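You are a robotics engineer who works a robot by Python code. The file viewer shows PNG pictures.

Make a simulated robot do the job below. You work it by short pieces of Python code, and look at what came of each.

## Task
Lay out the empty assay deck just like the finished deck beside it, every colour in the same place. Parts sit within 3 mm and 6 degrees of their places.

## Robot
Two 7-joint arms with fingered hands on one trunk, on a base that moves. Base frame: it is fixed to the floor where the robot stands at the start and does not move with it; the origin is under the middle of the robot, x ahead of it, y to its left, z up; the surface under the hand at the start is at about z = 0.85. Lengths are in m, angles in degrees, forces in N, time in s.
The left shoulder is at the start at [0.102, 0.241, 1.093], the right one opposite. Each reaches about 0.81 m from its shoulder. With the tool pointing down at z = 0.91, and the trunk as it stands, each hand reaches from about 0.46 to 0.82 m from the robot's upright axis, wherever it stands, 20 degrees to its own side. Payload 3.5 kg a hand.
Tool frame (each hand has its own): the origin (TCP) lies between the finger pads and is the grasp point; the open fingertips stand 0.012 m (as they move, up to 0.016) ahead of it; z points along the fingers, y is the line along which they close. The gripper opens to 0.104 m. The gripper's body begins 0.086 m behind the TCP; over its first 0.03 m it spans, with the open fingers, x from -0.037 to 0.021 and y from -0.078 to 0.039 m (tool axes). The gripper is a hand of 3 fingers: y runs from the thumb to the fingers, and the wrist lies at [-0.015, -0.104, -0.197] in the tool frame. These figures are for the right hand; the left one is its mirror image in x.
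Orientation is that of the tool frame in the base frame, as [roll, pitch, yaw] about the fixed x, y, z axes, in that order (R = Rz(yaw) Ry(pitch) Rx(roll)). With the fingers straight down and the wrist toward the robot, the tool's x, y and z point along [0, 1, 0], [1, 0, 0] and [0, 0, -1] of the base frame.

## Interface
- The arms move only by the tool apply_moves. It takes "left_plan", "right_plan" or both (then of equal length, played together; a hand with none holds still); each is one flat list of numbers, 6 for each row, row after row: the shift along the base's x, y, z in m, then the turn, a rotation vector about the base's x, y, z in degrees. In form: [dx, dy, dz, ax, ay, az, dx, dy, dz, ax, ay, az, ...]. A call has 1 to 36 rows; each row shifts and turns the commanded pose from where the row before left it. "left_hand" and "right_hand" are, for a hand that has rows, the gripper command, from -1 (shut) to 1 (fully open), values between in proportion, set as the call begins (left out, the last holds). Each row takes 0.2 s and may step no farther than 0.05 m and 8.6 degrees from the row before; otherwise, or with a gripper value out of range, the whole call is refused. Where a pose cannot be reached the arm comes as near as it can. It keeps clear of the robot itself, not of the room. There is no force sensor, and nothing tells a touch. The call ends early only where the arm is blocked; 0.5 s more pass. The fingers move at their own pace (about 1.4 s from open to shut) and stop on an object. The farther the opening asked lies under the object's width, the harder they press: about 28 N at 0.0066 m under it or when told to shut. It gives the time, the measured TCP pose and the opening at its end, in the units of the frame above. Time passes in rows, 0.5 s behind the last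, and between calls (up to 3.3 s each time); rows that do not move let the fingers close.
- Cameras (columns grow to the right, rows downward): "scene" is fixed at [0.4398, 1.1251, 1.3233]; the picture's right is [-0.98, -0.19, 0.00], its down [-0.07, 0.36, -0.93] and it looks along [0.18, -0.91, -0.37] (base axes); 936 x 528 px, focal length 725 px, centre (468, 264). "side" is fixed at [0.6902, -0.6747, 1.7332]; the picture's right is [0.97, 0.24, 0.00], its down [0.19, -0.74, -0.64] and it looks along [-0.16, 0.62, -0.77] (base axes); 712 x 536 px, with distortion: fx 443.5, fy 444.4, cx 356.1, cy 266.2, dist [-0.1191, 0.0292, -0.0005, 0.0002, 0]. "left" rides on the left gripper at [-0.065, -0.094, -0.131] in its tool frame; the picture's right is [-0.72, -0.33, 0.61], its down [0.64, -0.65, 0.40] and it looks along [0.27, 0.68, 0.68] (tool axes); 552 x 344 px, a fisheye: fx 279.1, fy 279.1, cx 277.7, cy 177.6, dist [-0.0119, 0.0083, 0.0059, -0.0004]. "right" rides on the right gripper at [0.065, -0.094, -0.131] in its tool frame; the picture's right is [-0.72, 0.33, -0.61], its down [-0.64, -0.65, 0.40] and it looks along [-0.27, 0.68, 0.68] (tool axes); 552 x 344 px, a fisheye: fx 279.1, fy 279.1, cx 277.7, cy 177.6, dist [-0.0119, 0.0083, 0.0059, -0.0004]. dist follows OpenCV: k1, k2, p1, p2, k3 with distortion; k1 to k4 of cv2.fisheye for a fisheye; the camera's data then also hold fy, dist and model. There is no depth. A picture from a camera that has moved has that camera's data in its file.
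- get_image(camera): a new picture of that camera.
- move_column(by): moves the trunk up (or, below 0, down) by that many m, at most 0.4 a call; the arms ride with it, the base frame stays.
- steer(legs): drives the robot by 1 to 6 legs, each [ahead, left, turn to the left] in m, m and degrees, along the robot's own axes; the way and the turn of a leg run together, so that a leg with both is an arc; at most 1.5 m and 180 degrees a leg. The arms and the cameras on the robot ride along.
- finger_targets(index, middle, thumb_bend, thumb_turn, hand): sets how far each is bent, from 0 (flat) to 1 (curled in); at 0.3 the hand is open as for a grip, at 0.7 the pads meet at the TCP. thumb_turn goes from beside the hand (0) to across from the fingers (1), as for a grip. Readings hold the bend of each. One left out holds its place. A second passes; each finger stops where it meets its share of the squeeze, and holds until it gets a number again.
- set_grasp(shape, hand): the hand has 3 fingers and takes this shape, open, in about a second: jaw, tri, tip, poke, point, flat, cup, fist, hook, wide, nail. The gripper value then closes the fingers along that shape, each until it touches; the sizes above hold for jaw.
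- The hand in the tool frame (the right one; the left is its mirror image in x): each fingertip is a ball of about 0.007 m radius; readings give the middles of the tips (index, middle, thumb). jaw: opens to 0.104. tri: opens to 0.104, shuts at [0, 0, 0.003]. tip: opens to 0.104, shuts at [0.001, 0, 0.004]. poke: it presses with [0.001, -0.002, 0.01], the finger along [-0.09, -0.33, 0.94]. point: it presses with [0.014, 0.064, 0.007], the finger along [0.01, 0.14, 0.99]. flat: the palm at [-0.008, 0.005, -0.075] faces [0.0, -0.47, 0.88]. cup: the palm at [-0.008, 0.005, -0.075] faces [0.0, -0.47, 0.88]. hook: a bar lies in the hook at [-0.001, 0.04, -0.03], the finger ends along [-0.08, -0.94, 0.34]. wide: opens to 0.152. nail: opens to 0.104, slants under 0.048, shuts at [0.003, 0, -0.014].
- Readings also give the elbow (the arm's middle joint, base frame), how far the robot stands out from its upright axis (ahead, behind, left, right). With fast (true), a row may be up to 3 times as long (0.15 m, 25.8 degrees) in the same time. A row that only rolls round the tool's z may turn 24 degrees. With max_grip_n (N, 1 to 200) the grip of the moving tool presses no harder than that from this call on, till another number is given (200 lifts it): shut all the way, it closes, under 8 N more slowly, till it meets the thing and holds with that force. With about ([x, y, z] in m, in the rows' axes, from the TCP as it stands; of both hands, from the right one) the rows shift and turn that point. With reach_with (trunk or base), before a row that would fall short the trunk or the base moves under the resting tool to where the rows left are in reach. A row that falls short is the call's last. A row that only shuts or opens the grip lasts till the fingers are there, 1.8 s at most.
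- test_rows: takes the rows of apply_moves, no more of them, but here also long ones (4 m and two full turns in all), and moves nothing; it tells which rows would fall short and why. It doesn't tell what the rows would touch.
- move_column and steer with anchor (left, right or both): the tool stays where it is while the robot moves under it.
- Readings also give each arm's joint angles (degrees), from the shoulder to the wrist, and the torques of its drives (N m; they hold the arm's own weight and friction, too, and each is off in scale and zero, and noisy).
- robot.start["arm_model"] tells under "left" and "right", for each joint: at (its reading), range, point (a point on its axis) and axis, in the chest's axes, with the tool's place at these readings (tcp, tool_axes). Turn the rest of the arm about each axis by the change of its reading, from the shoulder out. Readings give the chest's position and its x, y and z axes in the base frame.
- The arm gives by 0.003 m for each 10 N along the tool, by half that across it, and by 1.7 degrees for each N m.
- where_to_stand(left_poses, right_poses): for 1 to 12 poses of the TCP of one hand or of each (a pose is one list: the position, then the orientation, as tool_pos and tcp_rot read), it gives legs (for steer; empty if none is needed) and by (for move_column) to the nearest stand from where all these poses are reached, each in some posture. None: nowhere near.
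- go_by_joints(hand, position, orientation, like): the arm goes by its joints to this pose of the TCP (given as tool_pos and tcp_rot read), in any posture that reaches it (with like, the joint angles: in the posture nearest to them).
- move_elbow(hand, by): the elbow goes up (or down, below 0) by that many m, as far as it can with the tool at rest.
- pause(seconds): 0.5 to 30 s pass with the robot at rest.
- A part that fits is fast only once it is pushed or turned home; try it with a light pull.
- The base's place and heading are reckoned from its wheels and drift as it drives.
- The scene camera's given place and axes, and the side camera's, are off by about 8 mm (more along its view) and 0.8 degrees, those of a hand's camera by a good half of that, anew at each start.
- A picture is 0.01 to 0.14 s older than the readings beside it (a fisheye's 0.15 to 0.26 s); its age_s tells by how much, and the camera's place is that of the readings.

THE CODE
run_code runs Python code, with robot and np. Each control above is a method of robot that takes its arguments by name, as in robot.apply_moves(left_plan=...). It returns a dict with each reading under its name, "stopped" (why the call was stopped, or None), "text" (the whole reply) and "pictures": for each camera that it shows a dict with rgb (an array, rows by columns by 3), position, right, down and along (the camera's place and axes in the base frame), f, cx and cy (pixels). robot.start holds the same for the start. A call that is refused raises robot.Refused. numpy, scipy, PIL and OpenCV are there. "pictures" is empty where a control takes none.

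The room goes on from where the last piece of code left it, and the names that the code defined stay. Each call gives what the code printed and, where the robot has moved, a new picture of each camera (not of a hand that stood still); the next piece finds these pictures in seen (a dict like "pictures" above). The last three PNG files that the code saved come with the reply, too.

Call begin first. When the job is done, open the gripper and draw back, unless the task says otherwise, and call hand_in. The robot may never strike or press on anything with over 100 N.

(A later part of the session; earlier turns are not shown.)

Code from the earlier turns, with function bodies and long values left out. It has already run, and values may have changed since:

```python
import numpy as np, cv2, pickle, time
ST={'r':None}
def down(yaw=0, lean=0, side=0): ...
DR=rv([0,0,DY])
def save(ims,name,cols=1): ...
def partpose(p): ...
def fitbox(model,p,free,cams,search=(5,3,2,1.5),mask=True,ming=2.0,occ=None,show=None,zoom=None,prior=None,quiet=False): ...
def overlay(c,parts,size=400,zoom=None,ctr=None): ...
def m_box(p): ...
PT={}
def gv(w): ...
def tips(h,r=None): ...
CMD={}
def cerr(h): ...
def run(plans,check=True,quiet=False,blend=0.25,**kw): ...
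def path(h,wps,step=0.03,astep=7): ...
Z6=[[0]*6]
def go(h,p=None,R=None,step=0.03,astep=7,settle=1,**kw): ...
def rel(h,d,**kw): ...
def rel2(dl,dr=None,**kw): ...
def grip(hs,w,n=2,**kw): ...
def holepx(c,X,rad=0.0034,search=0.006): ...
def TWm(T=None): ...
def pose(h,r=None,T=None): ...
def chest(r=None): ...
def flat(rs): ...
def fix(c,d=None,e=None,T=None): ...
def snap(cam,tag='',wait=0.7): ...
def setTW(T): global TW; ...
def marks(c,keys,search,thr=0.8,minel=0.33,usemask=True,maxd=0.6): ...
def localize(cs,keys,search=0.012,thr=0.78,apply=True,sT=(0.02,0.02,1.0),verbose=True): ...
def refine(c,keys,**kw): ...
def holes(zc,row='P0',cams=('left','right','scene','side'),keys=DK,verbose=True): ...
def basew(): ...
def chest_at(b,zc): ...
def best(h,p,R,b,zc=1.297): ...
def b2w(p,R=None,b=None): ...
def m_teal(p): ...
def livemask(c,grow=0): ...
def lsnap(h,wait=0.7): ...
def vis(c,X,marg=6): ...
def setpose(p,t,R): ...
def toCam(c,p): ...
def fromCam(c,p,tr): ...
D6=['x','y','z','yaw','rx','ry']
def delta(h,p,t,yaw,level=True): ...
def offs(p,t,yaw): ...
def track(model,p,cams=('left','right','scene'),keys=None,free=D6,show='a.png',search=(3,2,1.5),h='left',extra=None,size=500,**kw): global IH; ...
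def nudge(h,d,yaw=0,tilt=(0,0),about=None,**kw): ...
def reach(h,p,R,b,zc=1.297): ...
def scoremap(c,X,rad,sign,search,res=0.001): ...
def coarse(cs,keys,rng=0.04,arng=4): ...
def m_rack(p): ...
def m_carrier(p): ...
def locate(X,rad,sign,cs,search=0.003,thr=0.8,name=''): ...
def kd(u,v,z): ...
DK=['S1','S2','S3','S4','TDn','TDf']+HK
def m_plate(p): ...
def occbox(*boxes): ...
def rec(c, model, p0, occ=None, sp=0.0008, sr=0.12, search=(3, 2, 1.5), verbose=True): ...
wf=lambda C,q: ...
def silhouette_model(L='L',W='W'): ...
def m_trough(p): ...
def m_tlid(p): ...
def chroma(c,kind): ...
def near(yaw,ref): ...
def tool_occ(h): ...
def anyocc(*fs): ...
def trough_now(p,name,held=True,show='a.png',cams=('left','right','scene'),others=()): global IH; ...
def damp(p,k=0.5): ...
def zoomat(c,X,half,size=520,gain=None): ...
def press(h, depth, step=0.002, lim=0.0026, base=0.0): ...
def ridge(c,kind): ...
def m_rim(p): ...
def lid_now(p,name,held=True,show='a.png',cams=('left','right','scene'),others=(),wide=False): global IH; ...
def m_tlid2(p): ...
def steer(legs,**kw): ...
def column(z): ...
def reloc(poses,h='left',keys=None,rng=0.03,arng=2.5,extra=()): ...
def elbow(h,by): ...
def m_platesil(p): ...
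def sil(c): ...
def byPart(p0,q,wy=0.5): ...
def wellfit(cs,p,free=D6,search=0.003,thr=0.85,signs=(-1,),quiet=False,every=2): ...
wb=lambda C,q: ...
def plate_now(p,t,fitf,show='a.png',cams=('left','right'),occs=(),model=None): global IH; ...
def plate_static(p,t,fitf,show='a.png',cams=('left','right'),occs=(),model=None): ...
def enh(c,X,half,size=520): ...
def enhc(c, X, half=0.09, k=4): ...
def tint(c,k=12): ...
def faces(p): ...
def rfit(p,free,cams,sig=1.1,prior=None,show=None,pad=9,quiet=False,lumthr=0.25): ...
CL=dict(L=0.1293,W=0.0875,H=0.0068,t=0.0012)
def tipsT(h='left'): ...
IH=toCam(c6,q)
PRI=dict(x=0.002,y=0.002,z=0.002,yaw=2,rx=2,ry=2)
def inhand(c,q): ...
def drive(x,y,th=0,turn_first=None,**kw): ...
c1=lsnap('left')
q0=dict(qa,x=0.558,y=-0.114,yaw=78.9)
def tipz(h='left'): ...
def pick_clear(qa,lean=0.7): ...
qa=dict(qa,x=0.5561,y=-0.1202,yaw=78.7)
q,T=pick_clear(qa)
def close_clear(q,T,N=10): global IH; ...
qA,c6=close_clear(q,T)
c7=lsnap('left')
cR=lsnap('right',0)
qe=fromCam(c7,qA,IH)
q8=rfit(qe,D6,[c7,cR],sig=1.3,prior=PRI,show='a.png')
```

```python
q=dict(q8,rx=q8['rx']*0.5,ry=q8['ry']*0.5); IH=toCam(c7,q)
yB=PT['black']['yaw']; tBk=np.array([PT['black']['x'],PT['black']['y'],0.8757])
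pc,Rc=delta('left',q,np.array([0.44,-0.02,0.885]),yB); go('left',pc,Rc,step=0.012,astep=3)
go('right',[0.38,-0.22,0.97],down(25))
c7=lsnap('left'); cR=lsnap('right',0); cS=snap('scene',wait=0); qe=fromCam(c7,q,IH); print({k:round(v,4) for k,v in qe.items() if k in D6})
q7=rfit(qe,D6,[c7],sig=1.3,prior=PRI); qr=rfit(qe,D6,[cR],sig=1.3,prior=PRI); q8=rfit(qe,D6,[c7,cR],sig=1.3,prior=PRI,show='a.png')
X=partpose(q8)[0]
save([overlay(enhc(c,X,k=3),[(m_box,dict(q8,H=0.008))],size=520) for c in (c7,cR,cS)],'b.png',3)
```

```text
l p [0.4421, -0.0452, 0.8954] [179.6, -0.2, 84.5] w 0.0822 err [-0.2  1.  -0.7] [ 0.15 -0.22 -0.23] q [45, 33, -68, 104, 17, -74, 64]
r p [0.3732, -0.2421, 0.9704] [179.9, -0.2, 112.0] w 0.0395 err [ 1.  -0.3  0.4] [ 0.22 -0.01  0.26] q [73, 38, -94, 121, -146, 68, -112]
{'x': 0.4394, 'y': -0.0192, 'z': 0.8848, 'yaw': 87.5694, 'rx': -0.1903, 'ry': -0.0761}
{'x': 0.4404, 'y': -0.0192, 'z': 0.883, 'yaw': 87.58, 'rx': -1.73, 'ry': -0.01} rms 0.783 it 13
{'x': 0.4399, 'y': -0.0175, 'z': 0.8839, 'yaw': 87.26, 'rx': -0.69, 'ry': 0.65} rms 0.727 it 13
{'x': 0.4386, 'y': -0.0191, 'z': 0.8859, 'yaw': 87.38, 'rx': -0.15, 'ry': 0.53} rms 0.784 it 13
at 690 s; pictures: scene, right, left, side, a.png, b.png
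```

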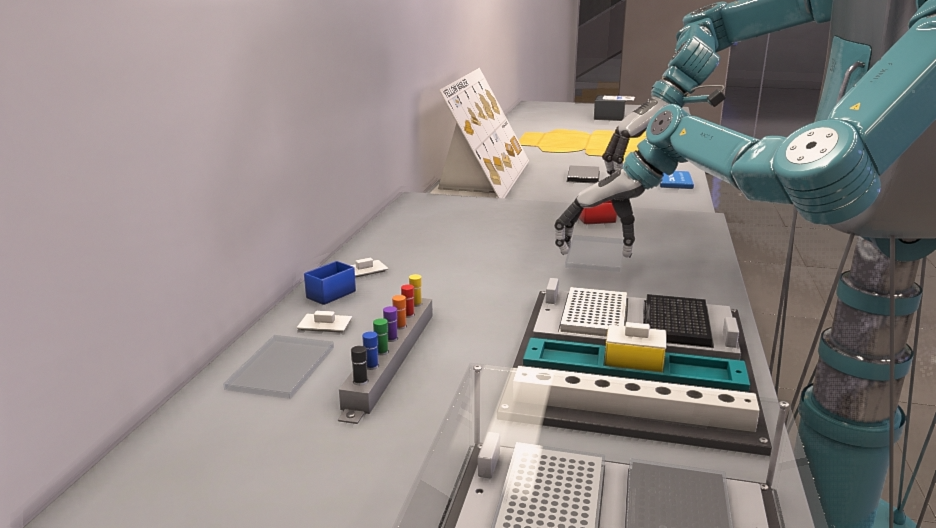

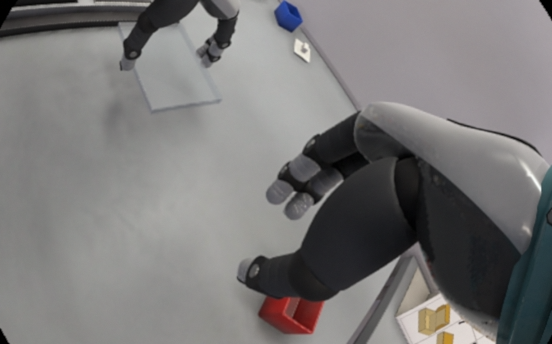

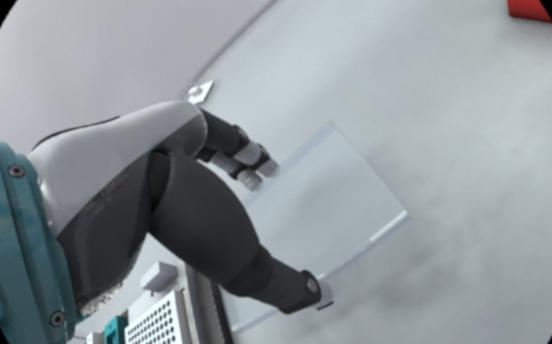

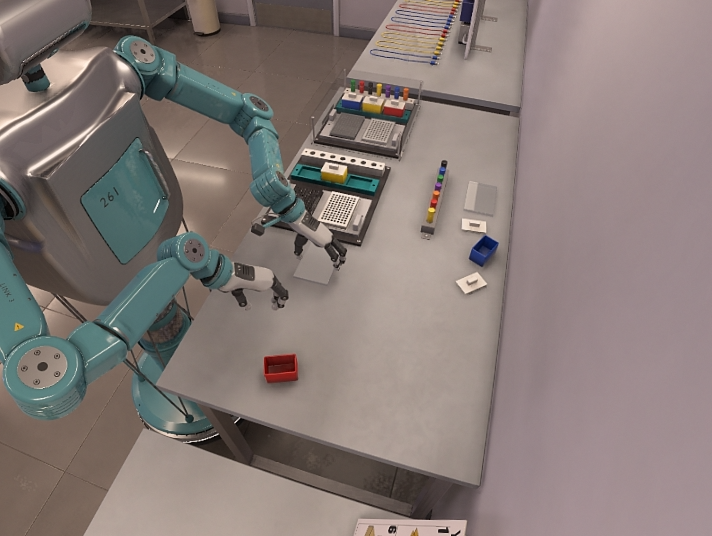

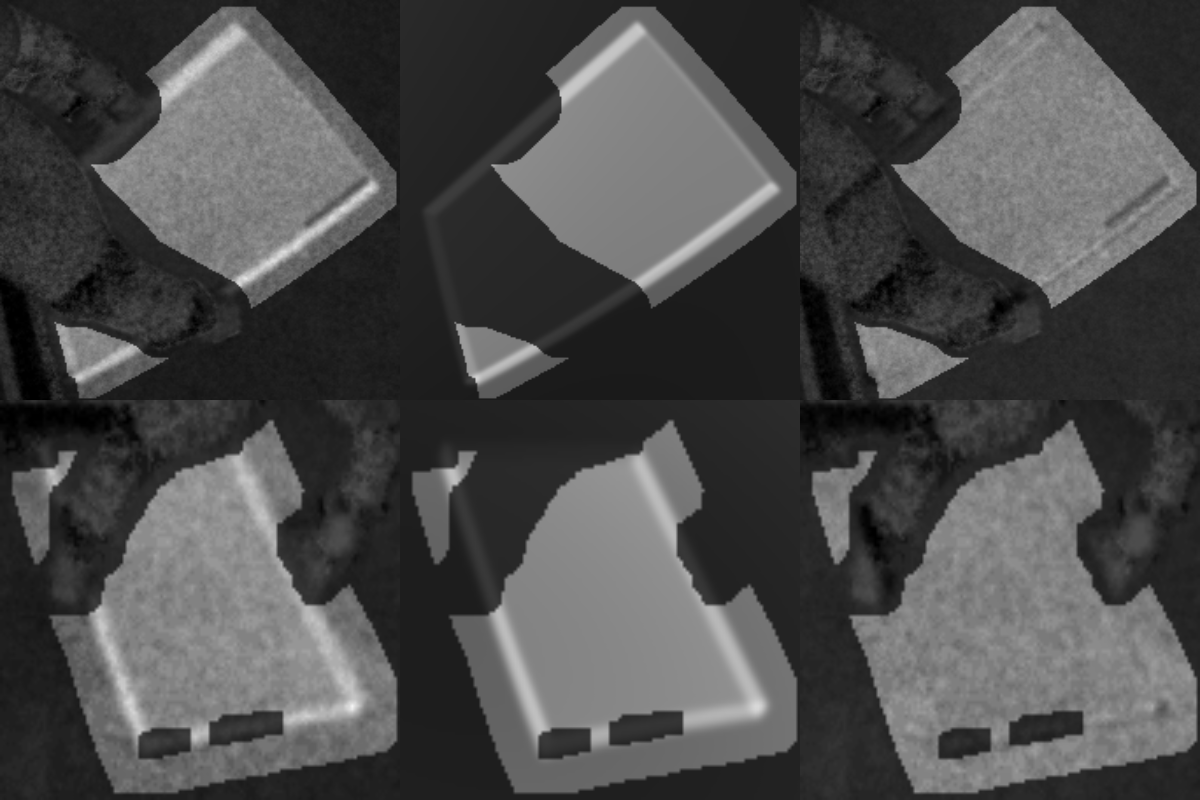

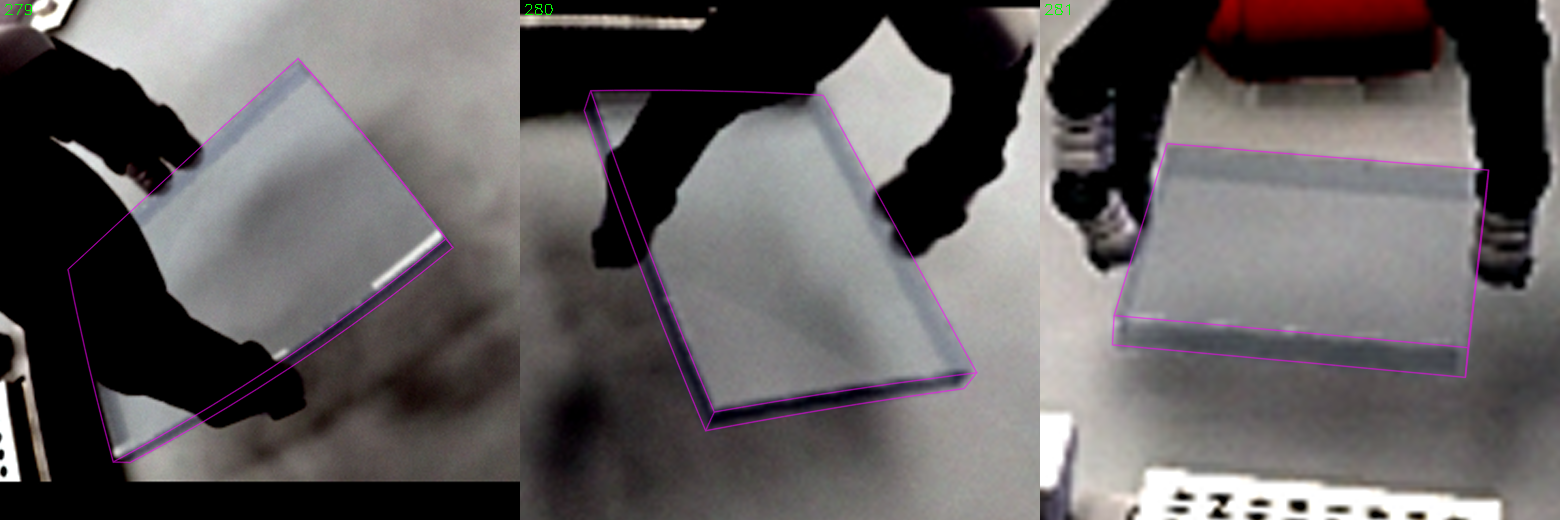

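```python
q={k:((qe[k]+q8[k])/2 if k in D6 else q8[k]) for k in q8}; IH=toCam(c7,q)
pc,Rc=delta('left',q,tBk+[0,0,0.015],yB)
run({'left':path('left',[(CMD['left'][0]+[0,0,0.03],None),(pc+[0,0,0.025],Rc)],0.012,3)+Z6})
go('left',pc,Rc,step=0.006)
go('right',[0.33,-0.05,1.01],down(30))
def clear_now(q,name,show='a.png',occs=(),held=True):
    C=[lsnap('left'),lsnap('right',0)]; cS=snap('scene',wait=0); P=PT[name]; t=np.array([P['x'],P['y'],0.8757])
    C=localize(C,DK,search=0.003,apply=False,sT=(0.0005,0.0005,0.07),verbose=False)
    if held: q=fromCam(C[0],q,IH); offs(q,t,P['yaw'])
    oc=anyocc(occbox((q,0.133,0.091,-0.001,0.010),(PT['white'],0.13,0.088,0,0.016),(PT['black'],0.13,0.088,0,0.016),*occs),tool_occ('left'))
    C=[rec(c,m_carrier,PT['carrier'],oc) for c in C]
    if held: q=fromCam(C[0],q,IH); offs(q,t,P['yaw'])
    save([overlay(c,[(m_box,dict(q,H=0.008)),(m_plate,P)],size=520,ctr=t+[0,0,0.01],zoom=z) for c,z in zip(C+[cS],(2.0,3.6,4.5))]+[overlay(c,[],size=520,ctr=t+[0,0,0.01],zoom=z) for c,z in zip(C+[cS],(2.0,3.6,4.5))],show,3)
    return q,C+[cS]
q,C=clear_now(q,'black')
```

```text
l p [0.3401, 0.1634, 0.9269] [179.9, -0.3, 84.7] w 0.0805 err [1.7 0.4 0.6] [-0.01 -0.03 -0.24] q [30, 81, -63, 130, 22, -50, 70]
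l p [0.3374, 0.1646, 0.9025] [179.9, -0.3, 84.8] w 0.0805 err [-1.1  1.5  1.2] [-0.01 -0.03 -0.14] q [28, 78, -64, 126, 17, -48, 71]
r p [0.3326, -0.0675, 1.0103] [-179.8, 0.0, 116.8] w 0.0395 err [0.6 1.7 0.3] [-0.1   0.17  0.06] q [76, 6, -92, 110, -143, 83, -104]
  off u -0.50 v 0.68 z 14.79 mm, yaw -0.14 rx 0.14 ry 0.03
  rec left [-0.2 -0.2  0.1] [-0.   -0.02  0.04] n 154 med 0.18
  rec right [ 0.3  0.2 -0.5] [-0.01 -0.   -0.  ] n 197 med 0.27
  off u -0.67 v 0.45 z 14.84 mm, yaw -0.10 rx 0.12 ry 0.03
Traceback (most recent call last):
  File "code121", line 15, in <module>
    q,C=clear_now(q,'black')
        ~~~~~~~~~^^^^^^^^^^^
  File "code121", line 13, in clear_now
    save([overlay(c,[(m_box,dict(q,H=0.008)),(m_plate,P)],size=520,ctr=t+[0,0,0.01],zoom=z) for c,z in zip(C+[cS],(2.0,3.6,4.5))]+[overlay(c,[],size=520,ctr=t+[0,0,0.01],zoom=z) for c,z in zip(C+[cS],(2.0,3.6,4.5))],show,3)
                                                                                                                                   ~~~~~~~^^^^^^^^^^^^^^^^^^^^^^^^^^^^^^^^^^^^^^^
ValueError: need at least one array to concatenate
at 699 s; pictures: scene, right, left, side
```

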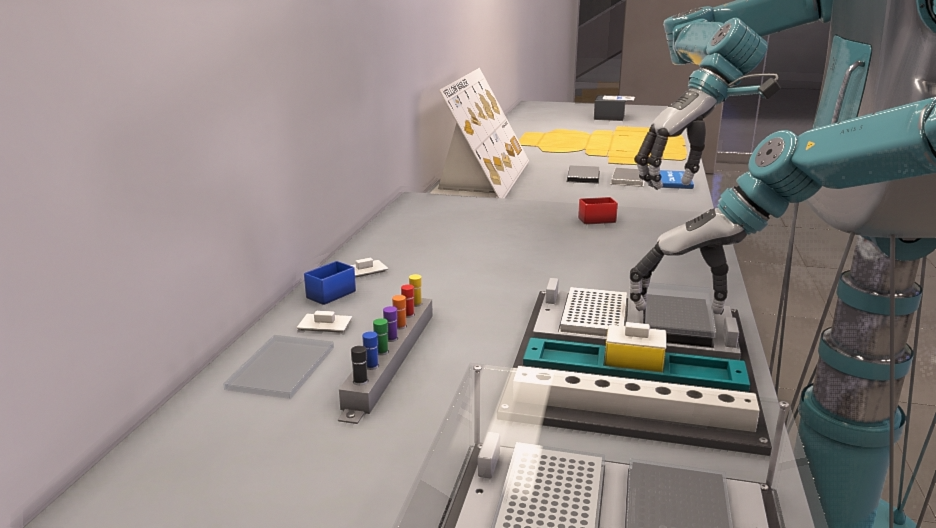

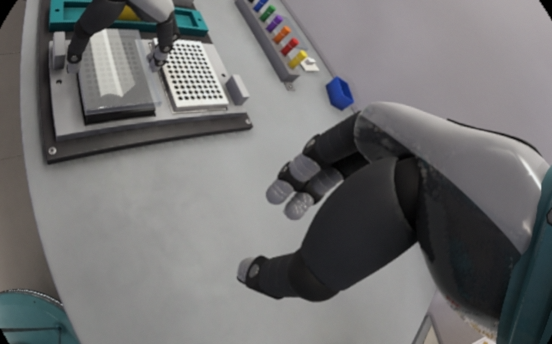

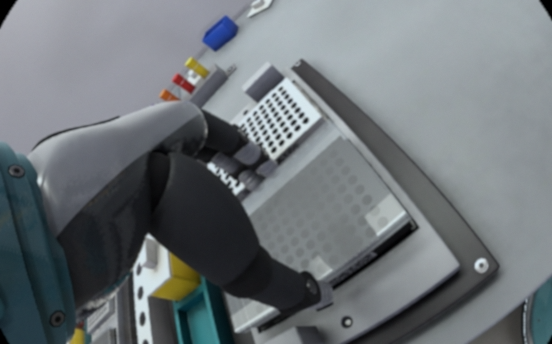

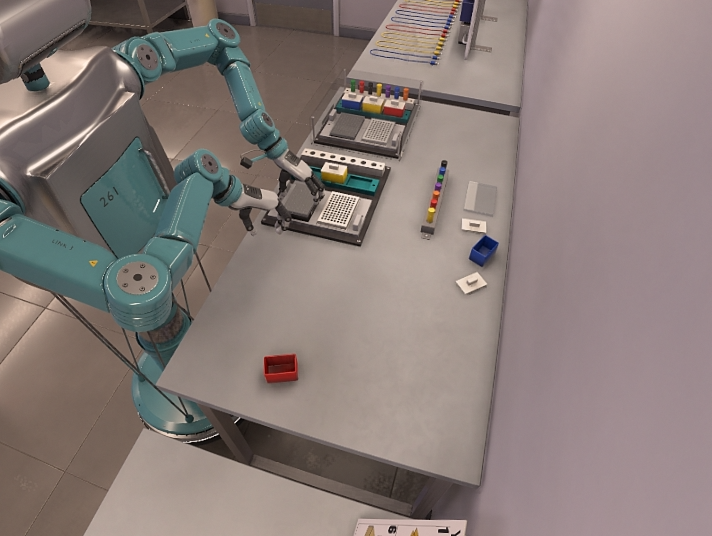

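```python
def clear_now(q,name,show='a.png',occs=(),held=True):
    C=[lsnap('left'),lsnap('right',0)]; cS=snap('scene',wait=0); P=PT[name]; t=np.array([P['x'],P['y'],0.8757])
    C=localize(C,DK,search=0.003,apply=False,sT=(0.0005,0.0005,0.07),verbose=False)
    if held: q=fromCam(C[0],q,IH)
    oc=anyocc(occbox((q,0.133,0.091,-0.001,0.010),(PT['white'],0.13,0.088,0,0.016),(PT['black'],0.13,0.088,0,0.016),*occs),tool_occ('left'))
    C=[rec(c,m_carrier,PT['carrier'],oc) for c in C]
    if held: q=fromCam(C[0],q,IH); offs(q,t,P['yaw'])
    A=C+[cS]; g=lambda c:dict(c,rgb=(255*(c['rgb']/255.)**0.75).astype(np.uint8))
    save([overlay(g(c),[(m_box,dict(q,H=0.008)),(m_plate,P)],size=520,ctr=t+[0,0,0.01],zoom=z) for c,z in zip(A,(2.2,4.2,4.8))]+[zoomat(g(c),t+[0,0,0.01],0.08) for c in A],show,3)
    return q,A
q,C=clear_now(q,'black')
```

```text
rec left [-0.2 -0.1  0.1] [-0.   -0.02  0.04] n 157 med 0.18
  rec right [ 0.4  0.2 -0.5] [-0.   -0.   -0.01] n 198 med 0.21
  off u -0.68 v 0.54 z 14.85 mm, yaw -0.10 rx 0.12 ry 0.03
at 700 s; pictures: scene, side, a.png
```

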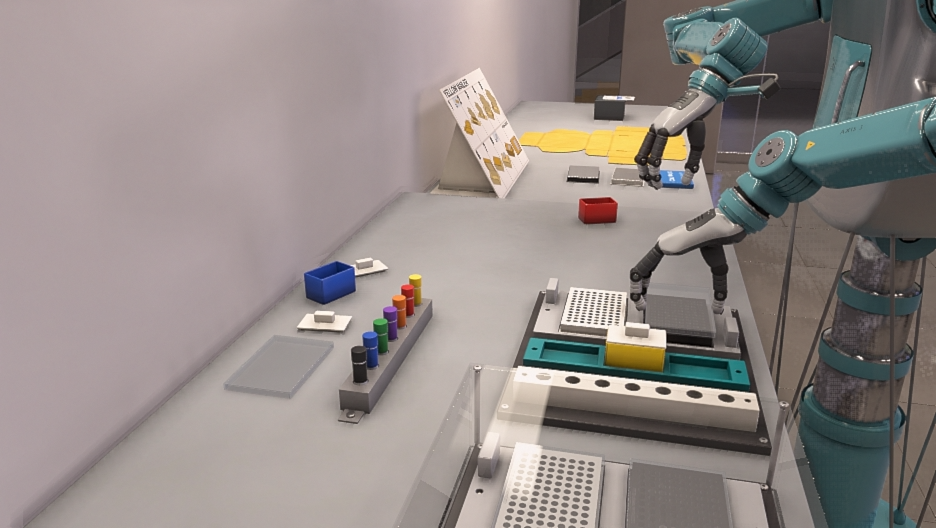

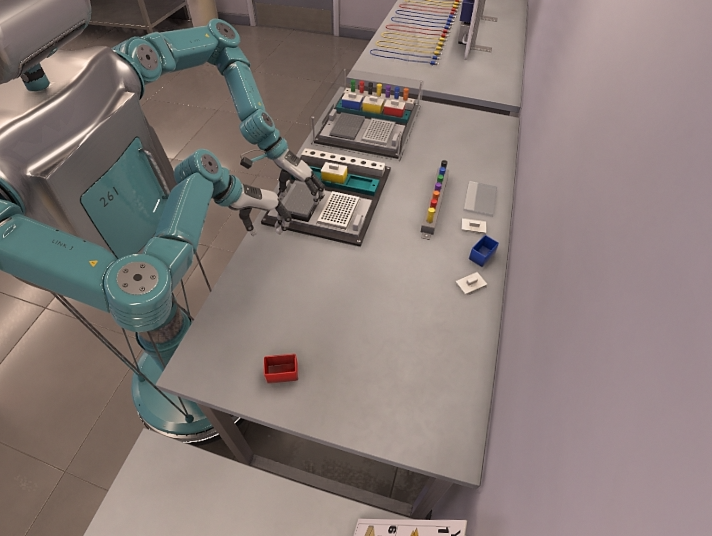

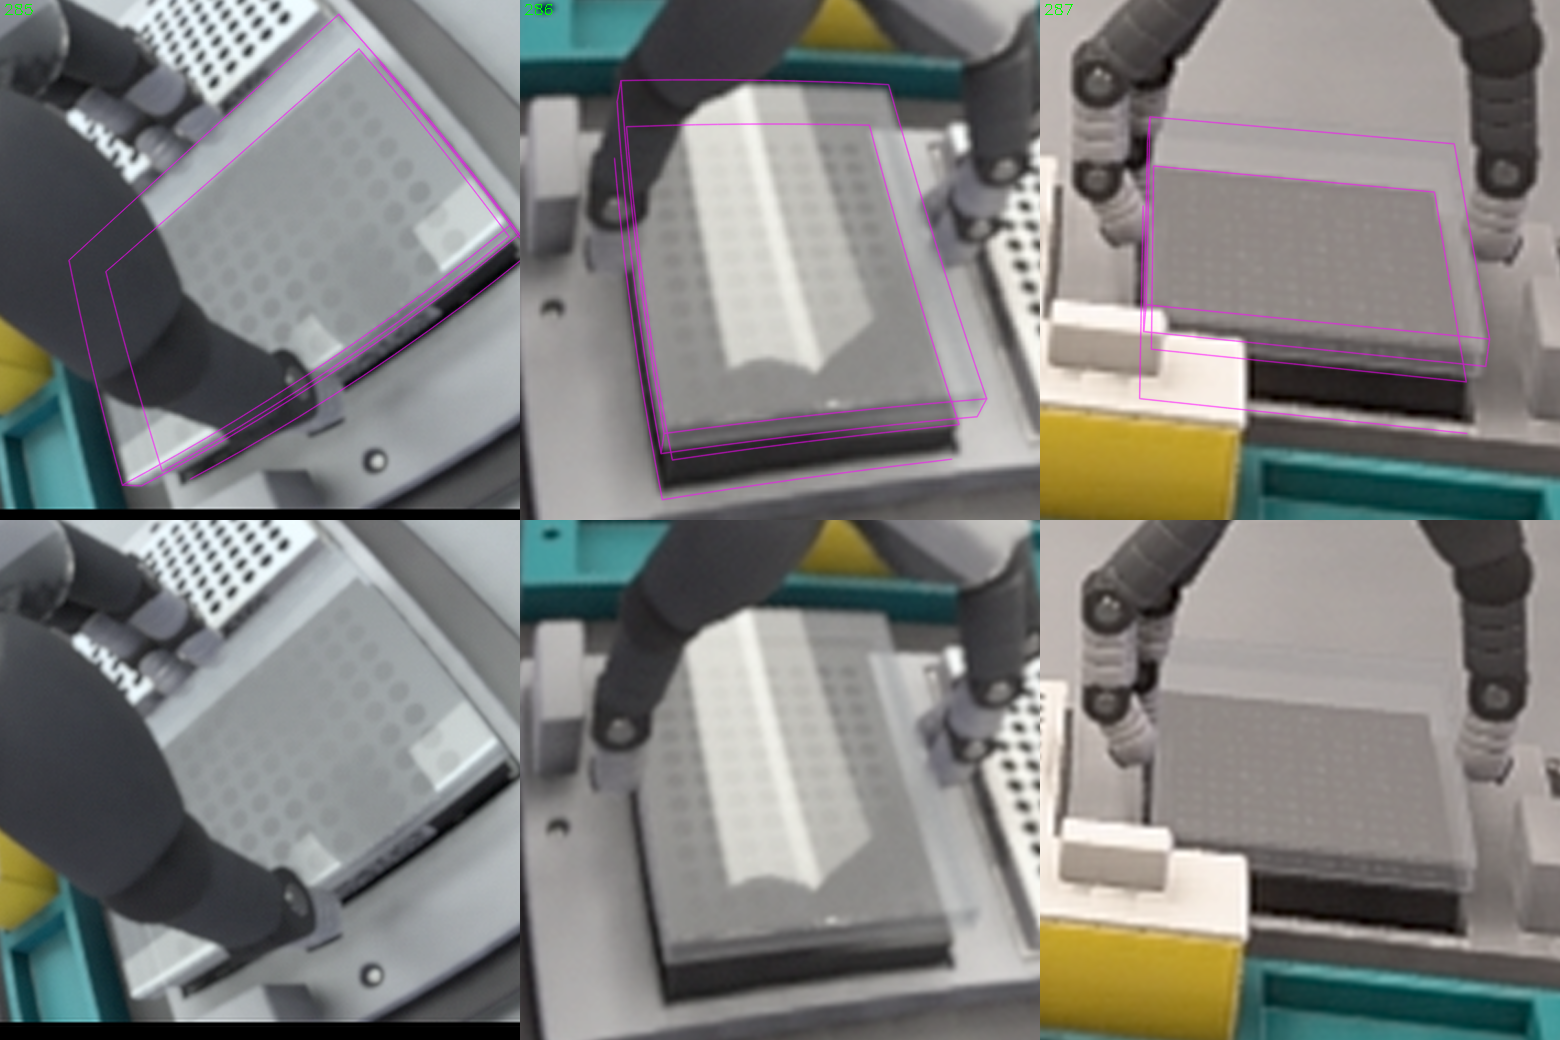

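```python
nudge('left',DR@np.array([0.0006,-0.0005,-0.0045]),yaw=0.1,step=0.003)
q,C=clear_now(q,'black')
ql=fitbox(m_box,dict(q,H=0.008),D6,C,search=(2.5,2,1.5),ming=1.0,occ=tool_occ('left'),quiet=True,prior=dict(x=0.002,y=0.002,z=0.002,yaw=1.5,rx=2,ry=2)); offs(ql,tBk,yB); print(ql['_n'],ql['_med'])
```

```text
l p [0.3374, 0.1635, 0.8963] [-180.0, -0.3, 84.7] w 0.0809 err [-1.3  0.5 -0.8] [-0.01  0.08 -0.31] q [28, 77, -64, 126, 16, -48, 71]
  rec left [-0.1 -0.2  0.2] [ 0.   -0.01 -0.03] n 145 med 0.12
  rec right [ 0.5  0.1 -0.6] [-0. -0.  0.] n 196 med 0.21
  off u -0.23 v -0.32 z 9.72 mm, yaw -0.13 rx 0.12 ry -0.08
  off u -0.28 v -0.73 z 8.99 mm, yaw 0.24 rx -0.36 ry 2.04
310 0.2724284583952291
at 701 s; pictures: scene, left, side, a.png
```

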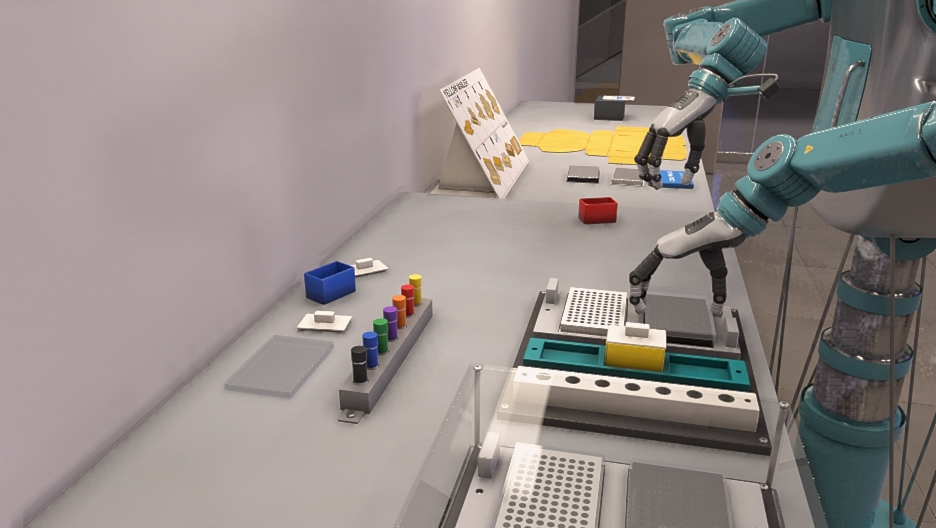

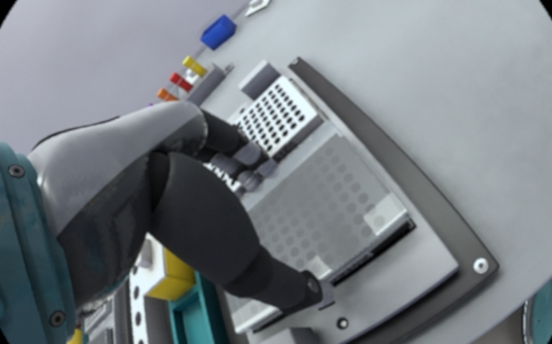

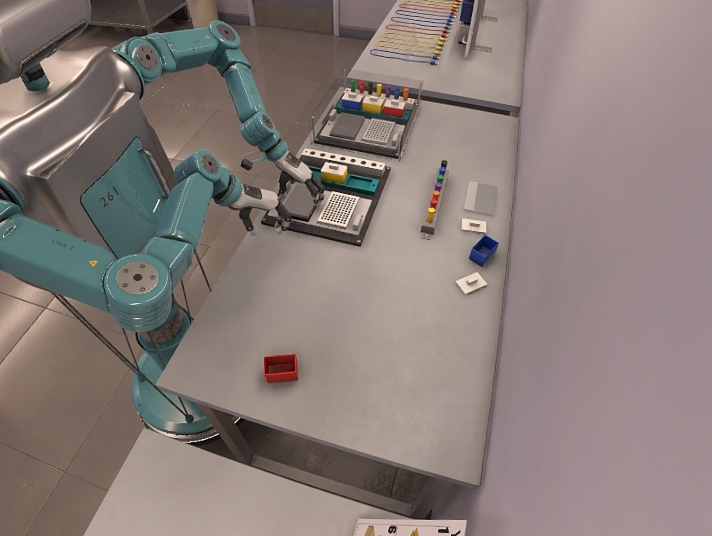

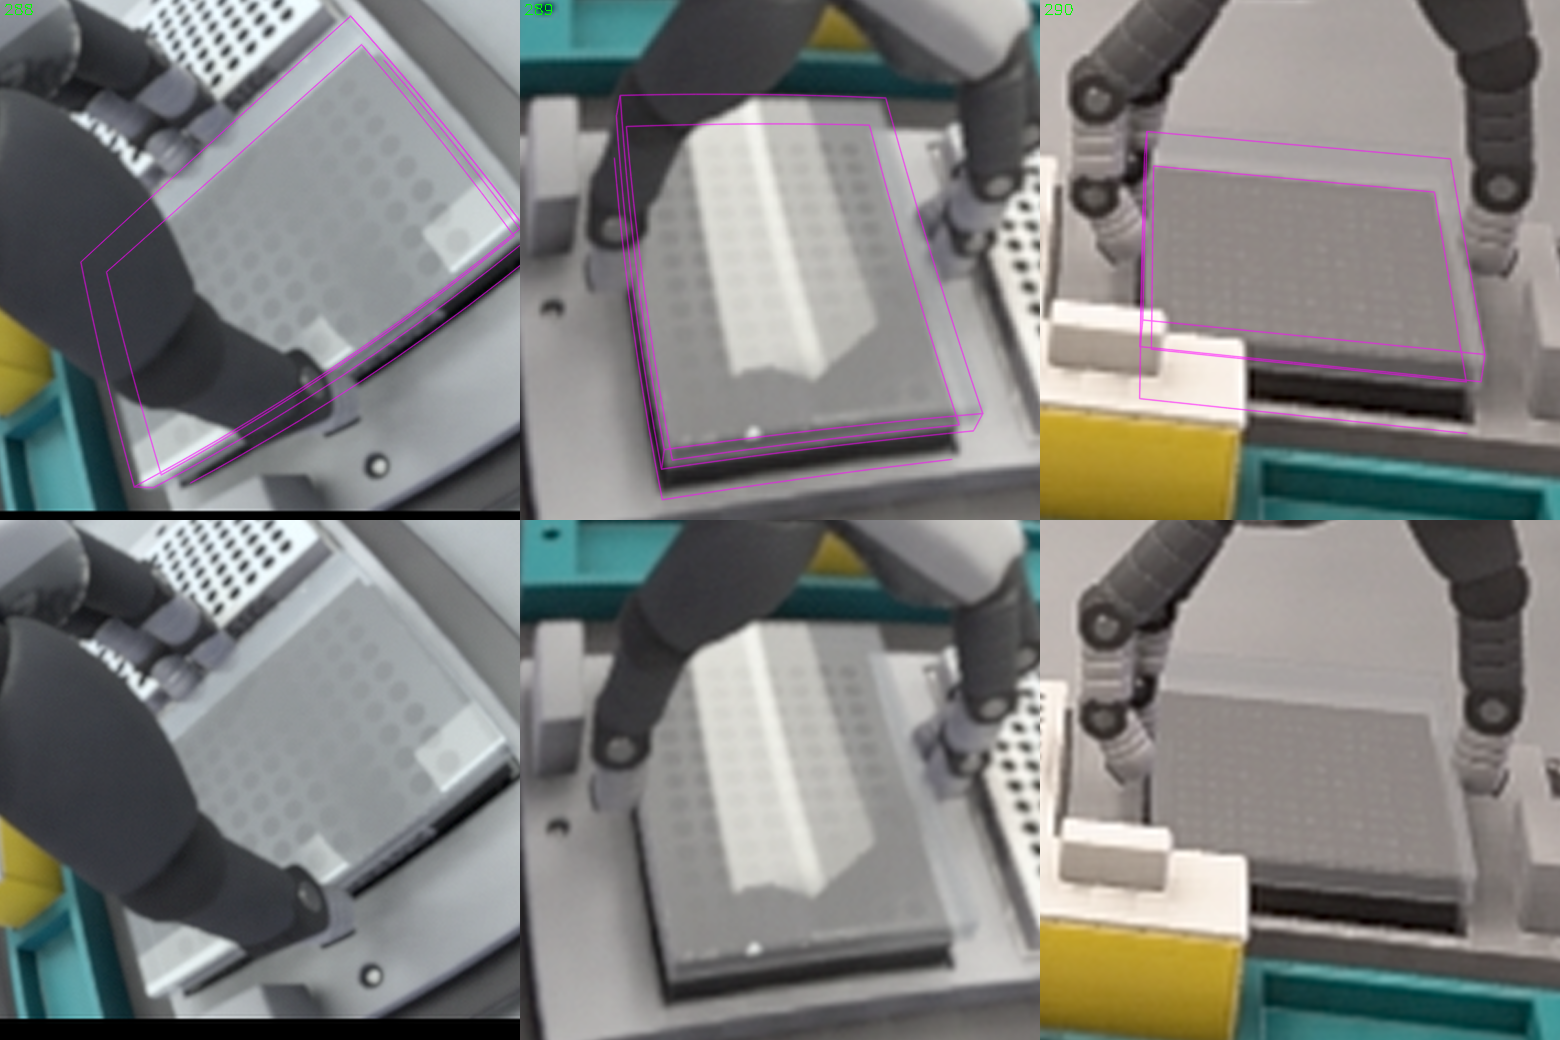

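```python
nudge('left',DR@np.array([0.0003,0.0005,0]))
press('left',0.009,step=0.0015,lim=0.0018)
q,C=clear_now(q,'black')
def clear_fit(q,C,name):
    P=PT[name]; t=np.array([P['x'],P['y'],0.8757])
    ql=fitbox(m_box,dict(q,H=0.008),D6,C,search=(2.5,2,1.5),ming=1.0,occ=tool_occ('left'),quiet=True,prior=dict(x=0.002,y=0.002,z=0.002,yaw=1.5,rx=2,ry=2)); offs(ql,t,P['yaw']); print('  n',ql['_n'],'med %.2f'%ql['_med']); return ql
ql=clear_fit(q,C,'black')
```

```text
l p [0.3387, 0.1637, 0.8965] [-180.0, -0.3, 84.8] w 0.0809 err [-0.4  0.3 -0.6] [-0.01  0.08 -0.21] q [28, 77, -64, 125, 17, -48, 71]
  pressed 9.0 of 9.0 mm, lag [np.float64(0.1), np.float64(-1.3), np.float64(-1.1), np.float64(0.1), np.float64(-0.4), np.float64(0.1)]
  rec left [-0.1 -0.3 -0.1] [-0. -0.  0.] n 153 med 0.15
  rec right [ 0.4  0.4 -0.6] [-0.   -0.01 -0.03] n 195 med 0.22
  off u 0.71 v 0.19 z 1.40 mm, yaw -0.11 rx 0.11 ry 0.01
  off u 0.92 v -0.01 z -0.71 mm, yaw 0.02 rx -0.13 ry -0.60
  n 299 med 0.17
at 706 s; pictures: scene, left, side, a.png
```

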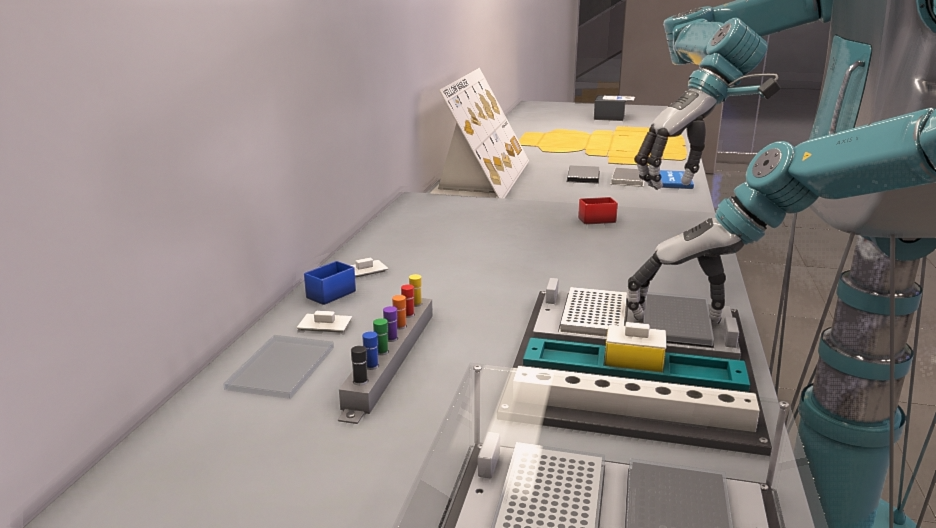

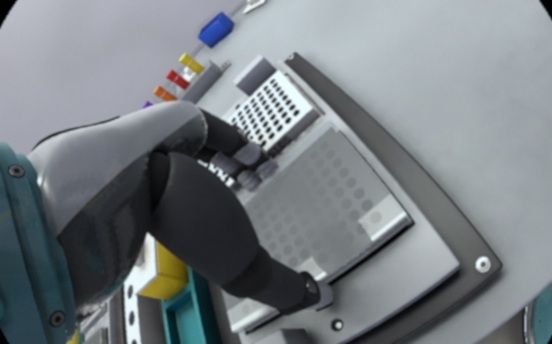

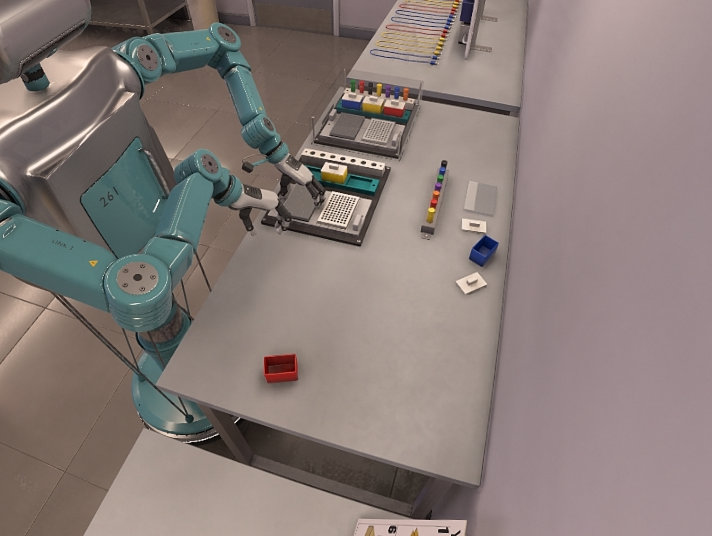

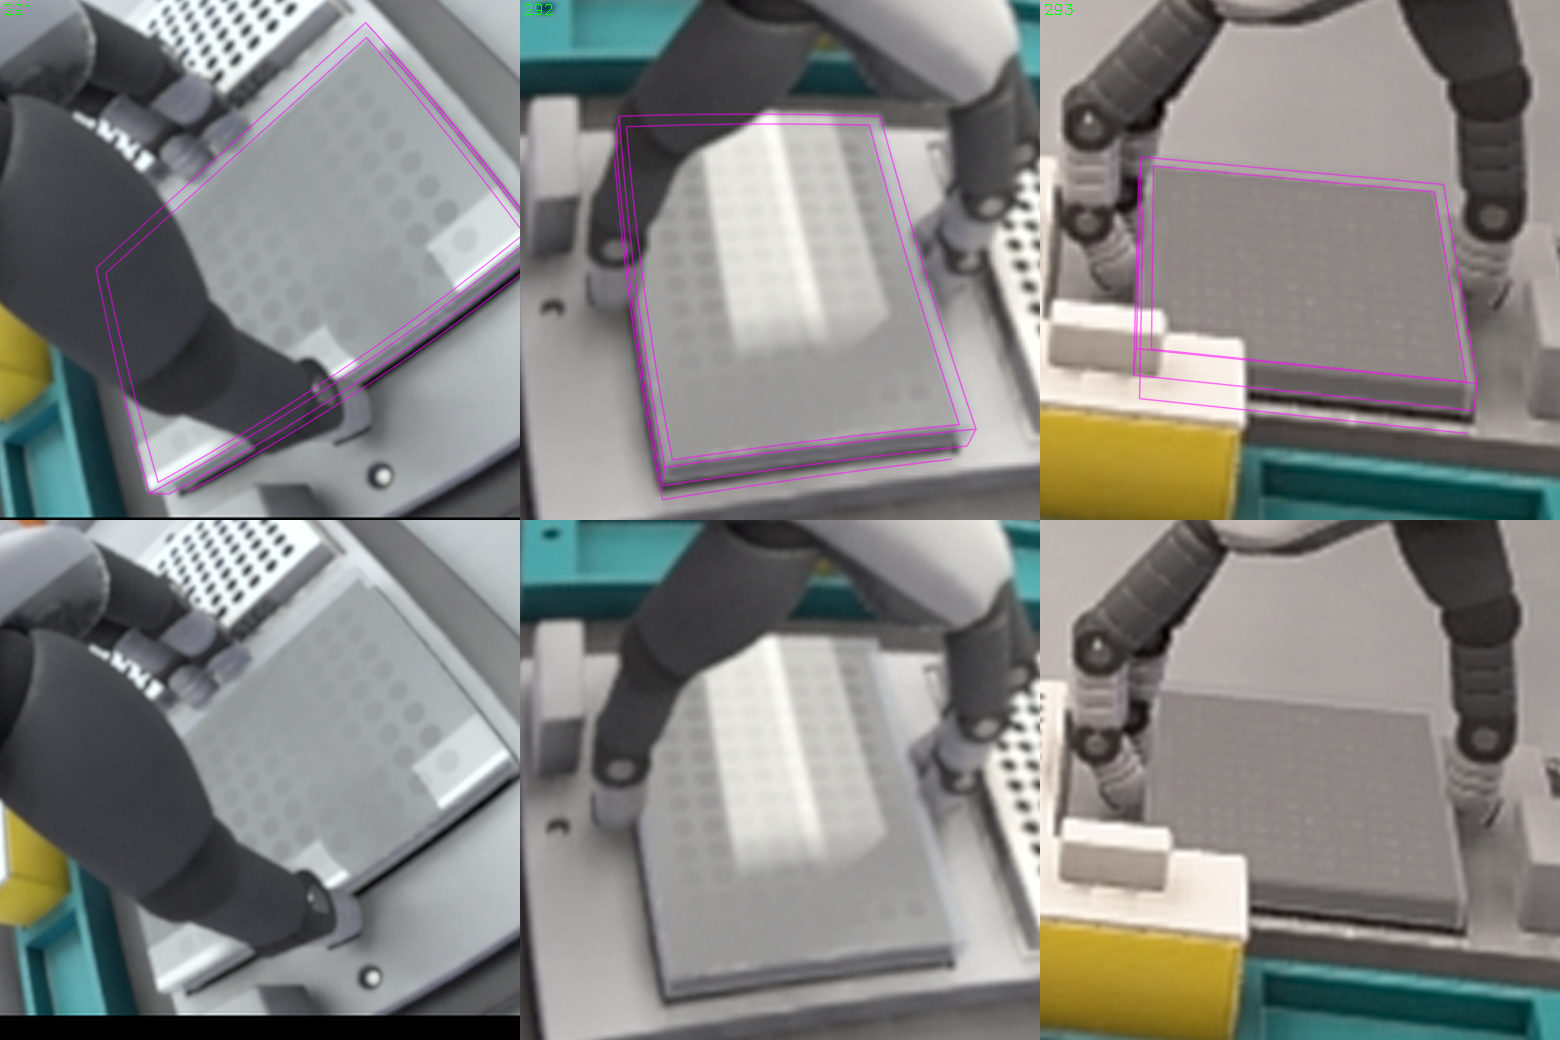

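```python
nudge('left',DR@np.array([-0.0006,0,0]))
press('left',0.0015,step=0.00075,lim=0.0012)
grip('left',0.092,n=4); print(np.round(np.array(ST['r']['left_fingertips'])*1000,1).tolist())
nudge('left',[0,0,0.02],step=0.004); rel('left',[0,0,0.03])
qs=dict(q,x=tBk[0],y=tBk[1],z=0.8765,yaw=yB,rx=0,ry=0)
go('left',[0.33,0.25,0.97],down(-5))
q,C=clear_now(qs,'black',held=False); ql=clear_fit(qs,C,'black')
```

```text
l p [0.3381, 0.1636, 0.8879] [179.8, -0.4, 84.6] w 0.0824 err [-0.4  0.1 -0.2] [ 0.09 -0.13 -0.41] q [27, 76, -64, 124, 15, -48, 72]
  pressed 1.5 of 1.5 mm, lag [np.float64(0.1), np.float64(1.1)]
l p [0.3379, 0.1644, 0.8873] [179.9, -0.3, 84.7] w 0.092 err [-0.6  0.9  0.7] [-0.01 -0.02 -0.31] q [27, 76, -64, 124, 15, -47, 72]
[[-6.5, 53.2, 4.0], [11.2, 53.7, 4.1], [-0.1, -53.7, 2.6]]
l p [0.3384, 0.1643, 0.9054] [179.9, -0.4, 84.8] w 0.0918 err [-0.1  0.9 -1.2] [ 0.09 -0.03 -0.21] q [28, 78, -63, 127, 18, -49, 71]
l p [0.3374, 0.1635, 0.9377] [179.9, -0.4, 84.7] w 0.0918 err [-1.1  0.   1.1] [ 0.09 -0.03 -0.31] q [30, 82, -61, 131, 23, -51, 69]
l p [0.3486, 0.2314, 0.9679] [179.8, -0.1, 81.9] w 0.0918 err [-0.5  1.  -2.1] [ 0.08 -0.21  0.16] q [32, 94, -59, 125, 40, -35, 55]
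  rec left [-0.3  0.2  0.4] [-0.01 -0.01  0.02] n 194 med 0.22
  rec right [ 0.3 -0.  -0.3] [-0.01 -0.    0.04] n 211 med 0.20
  off u 0.04 v 0.74 z -0.29 mm, yaw 0.30 rx -0.81 ry -0.64
  n 391 med 0.36
at 714 s; pictures: scene, left, side, a.png
```

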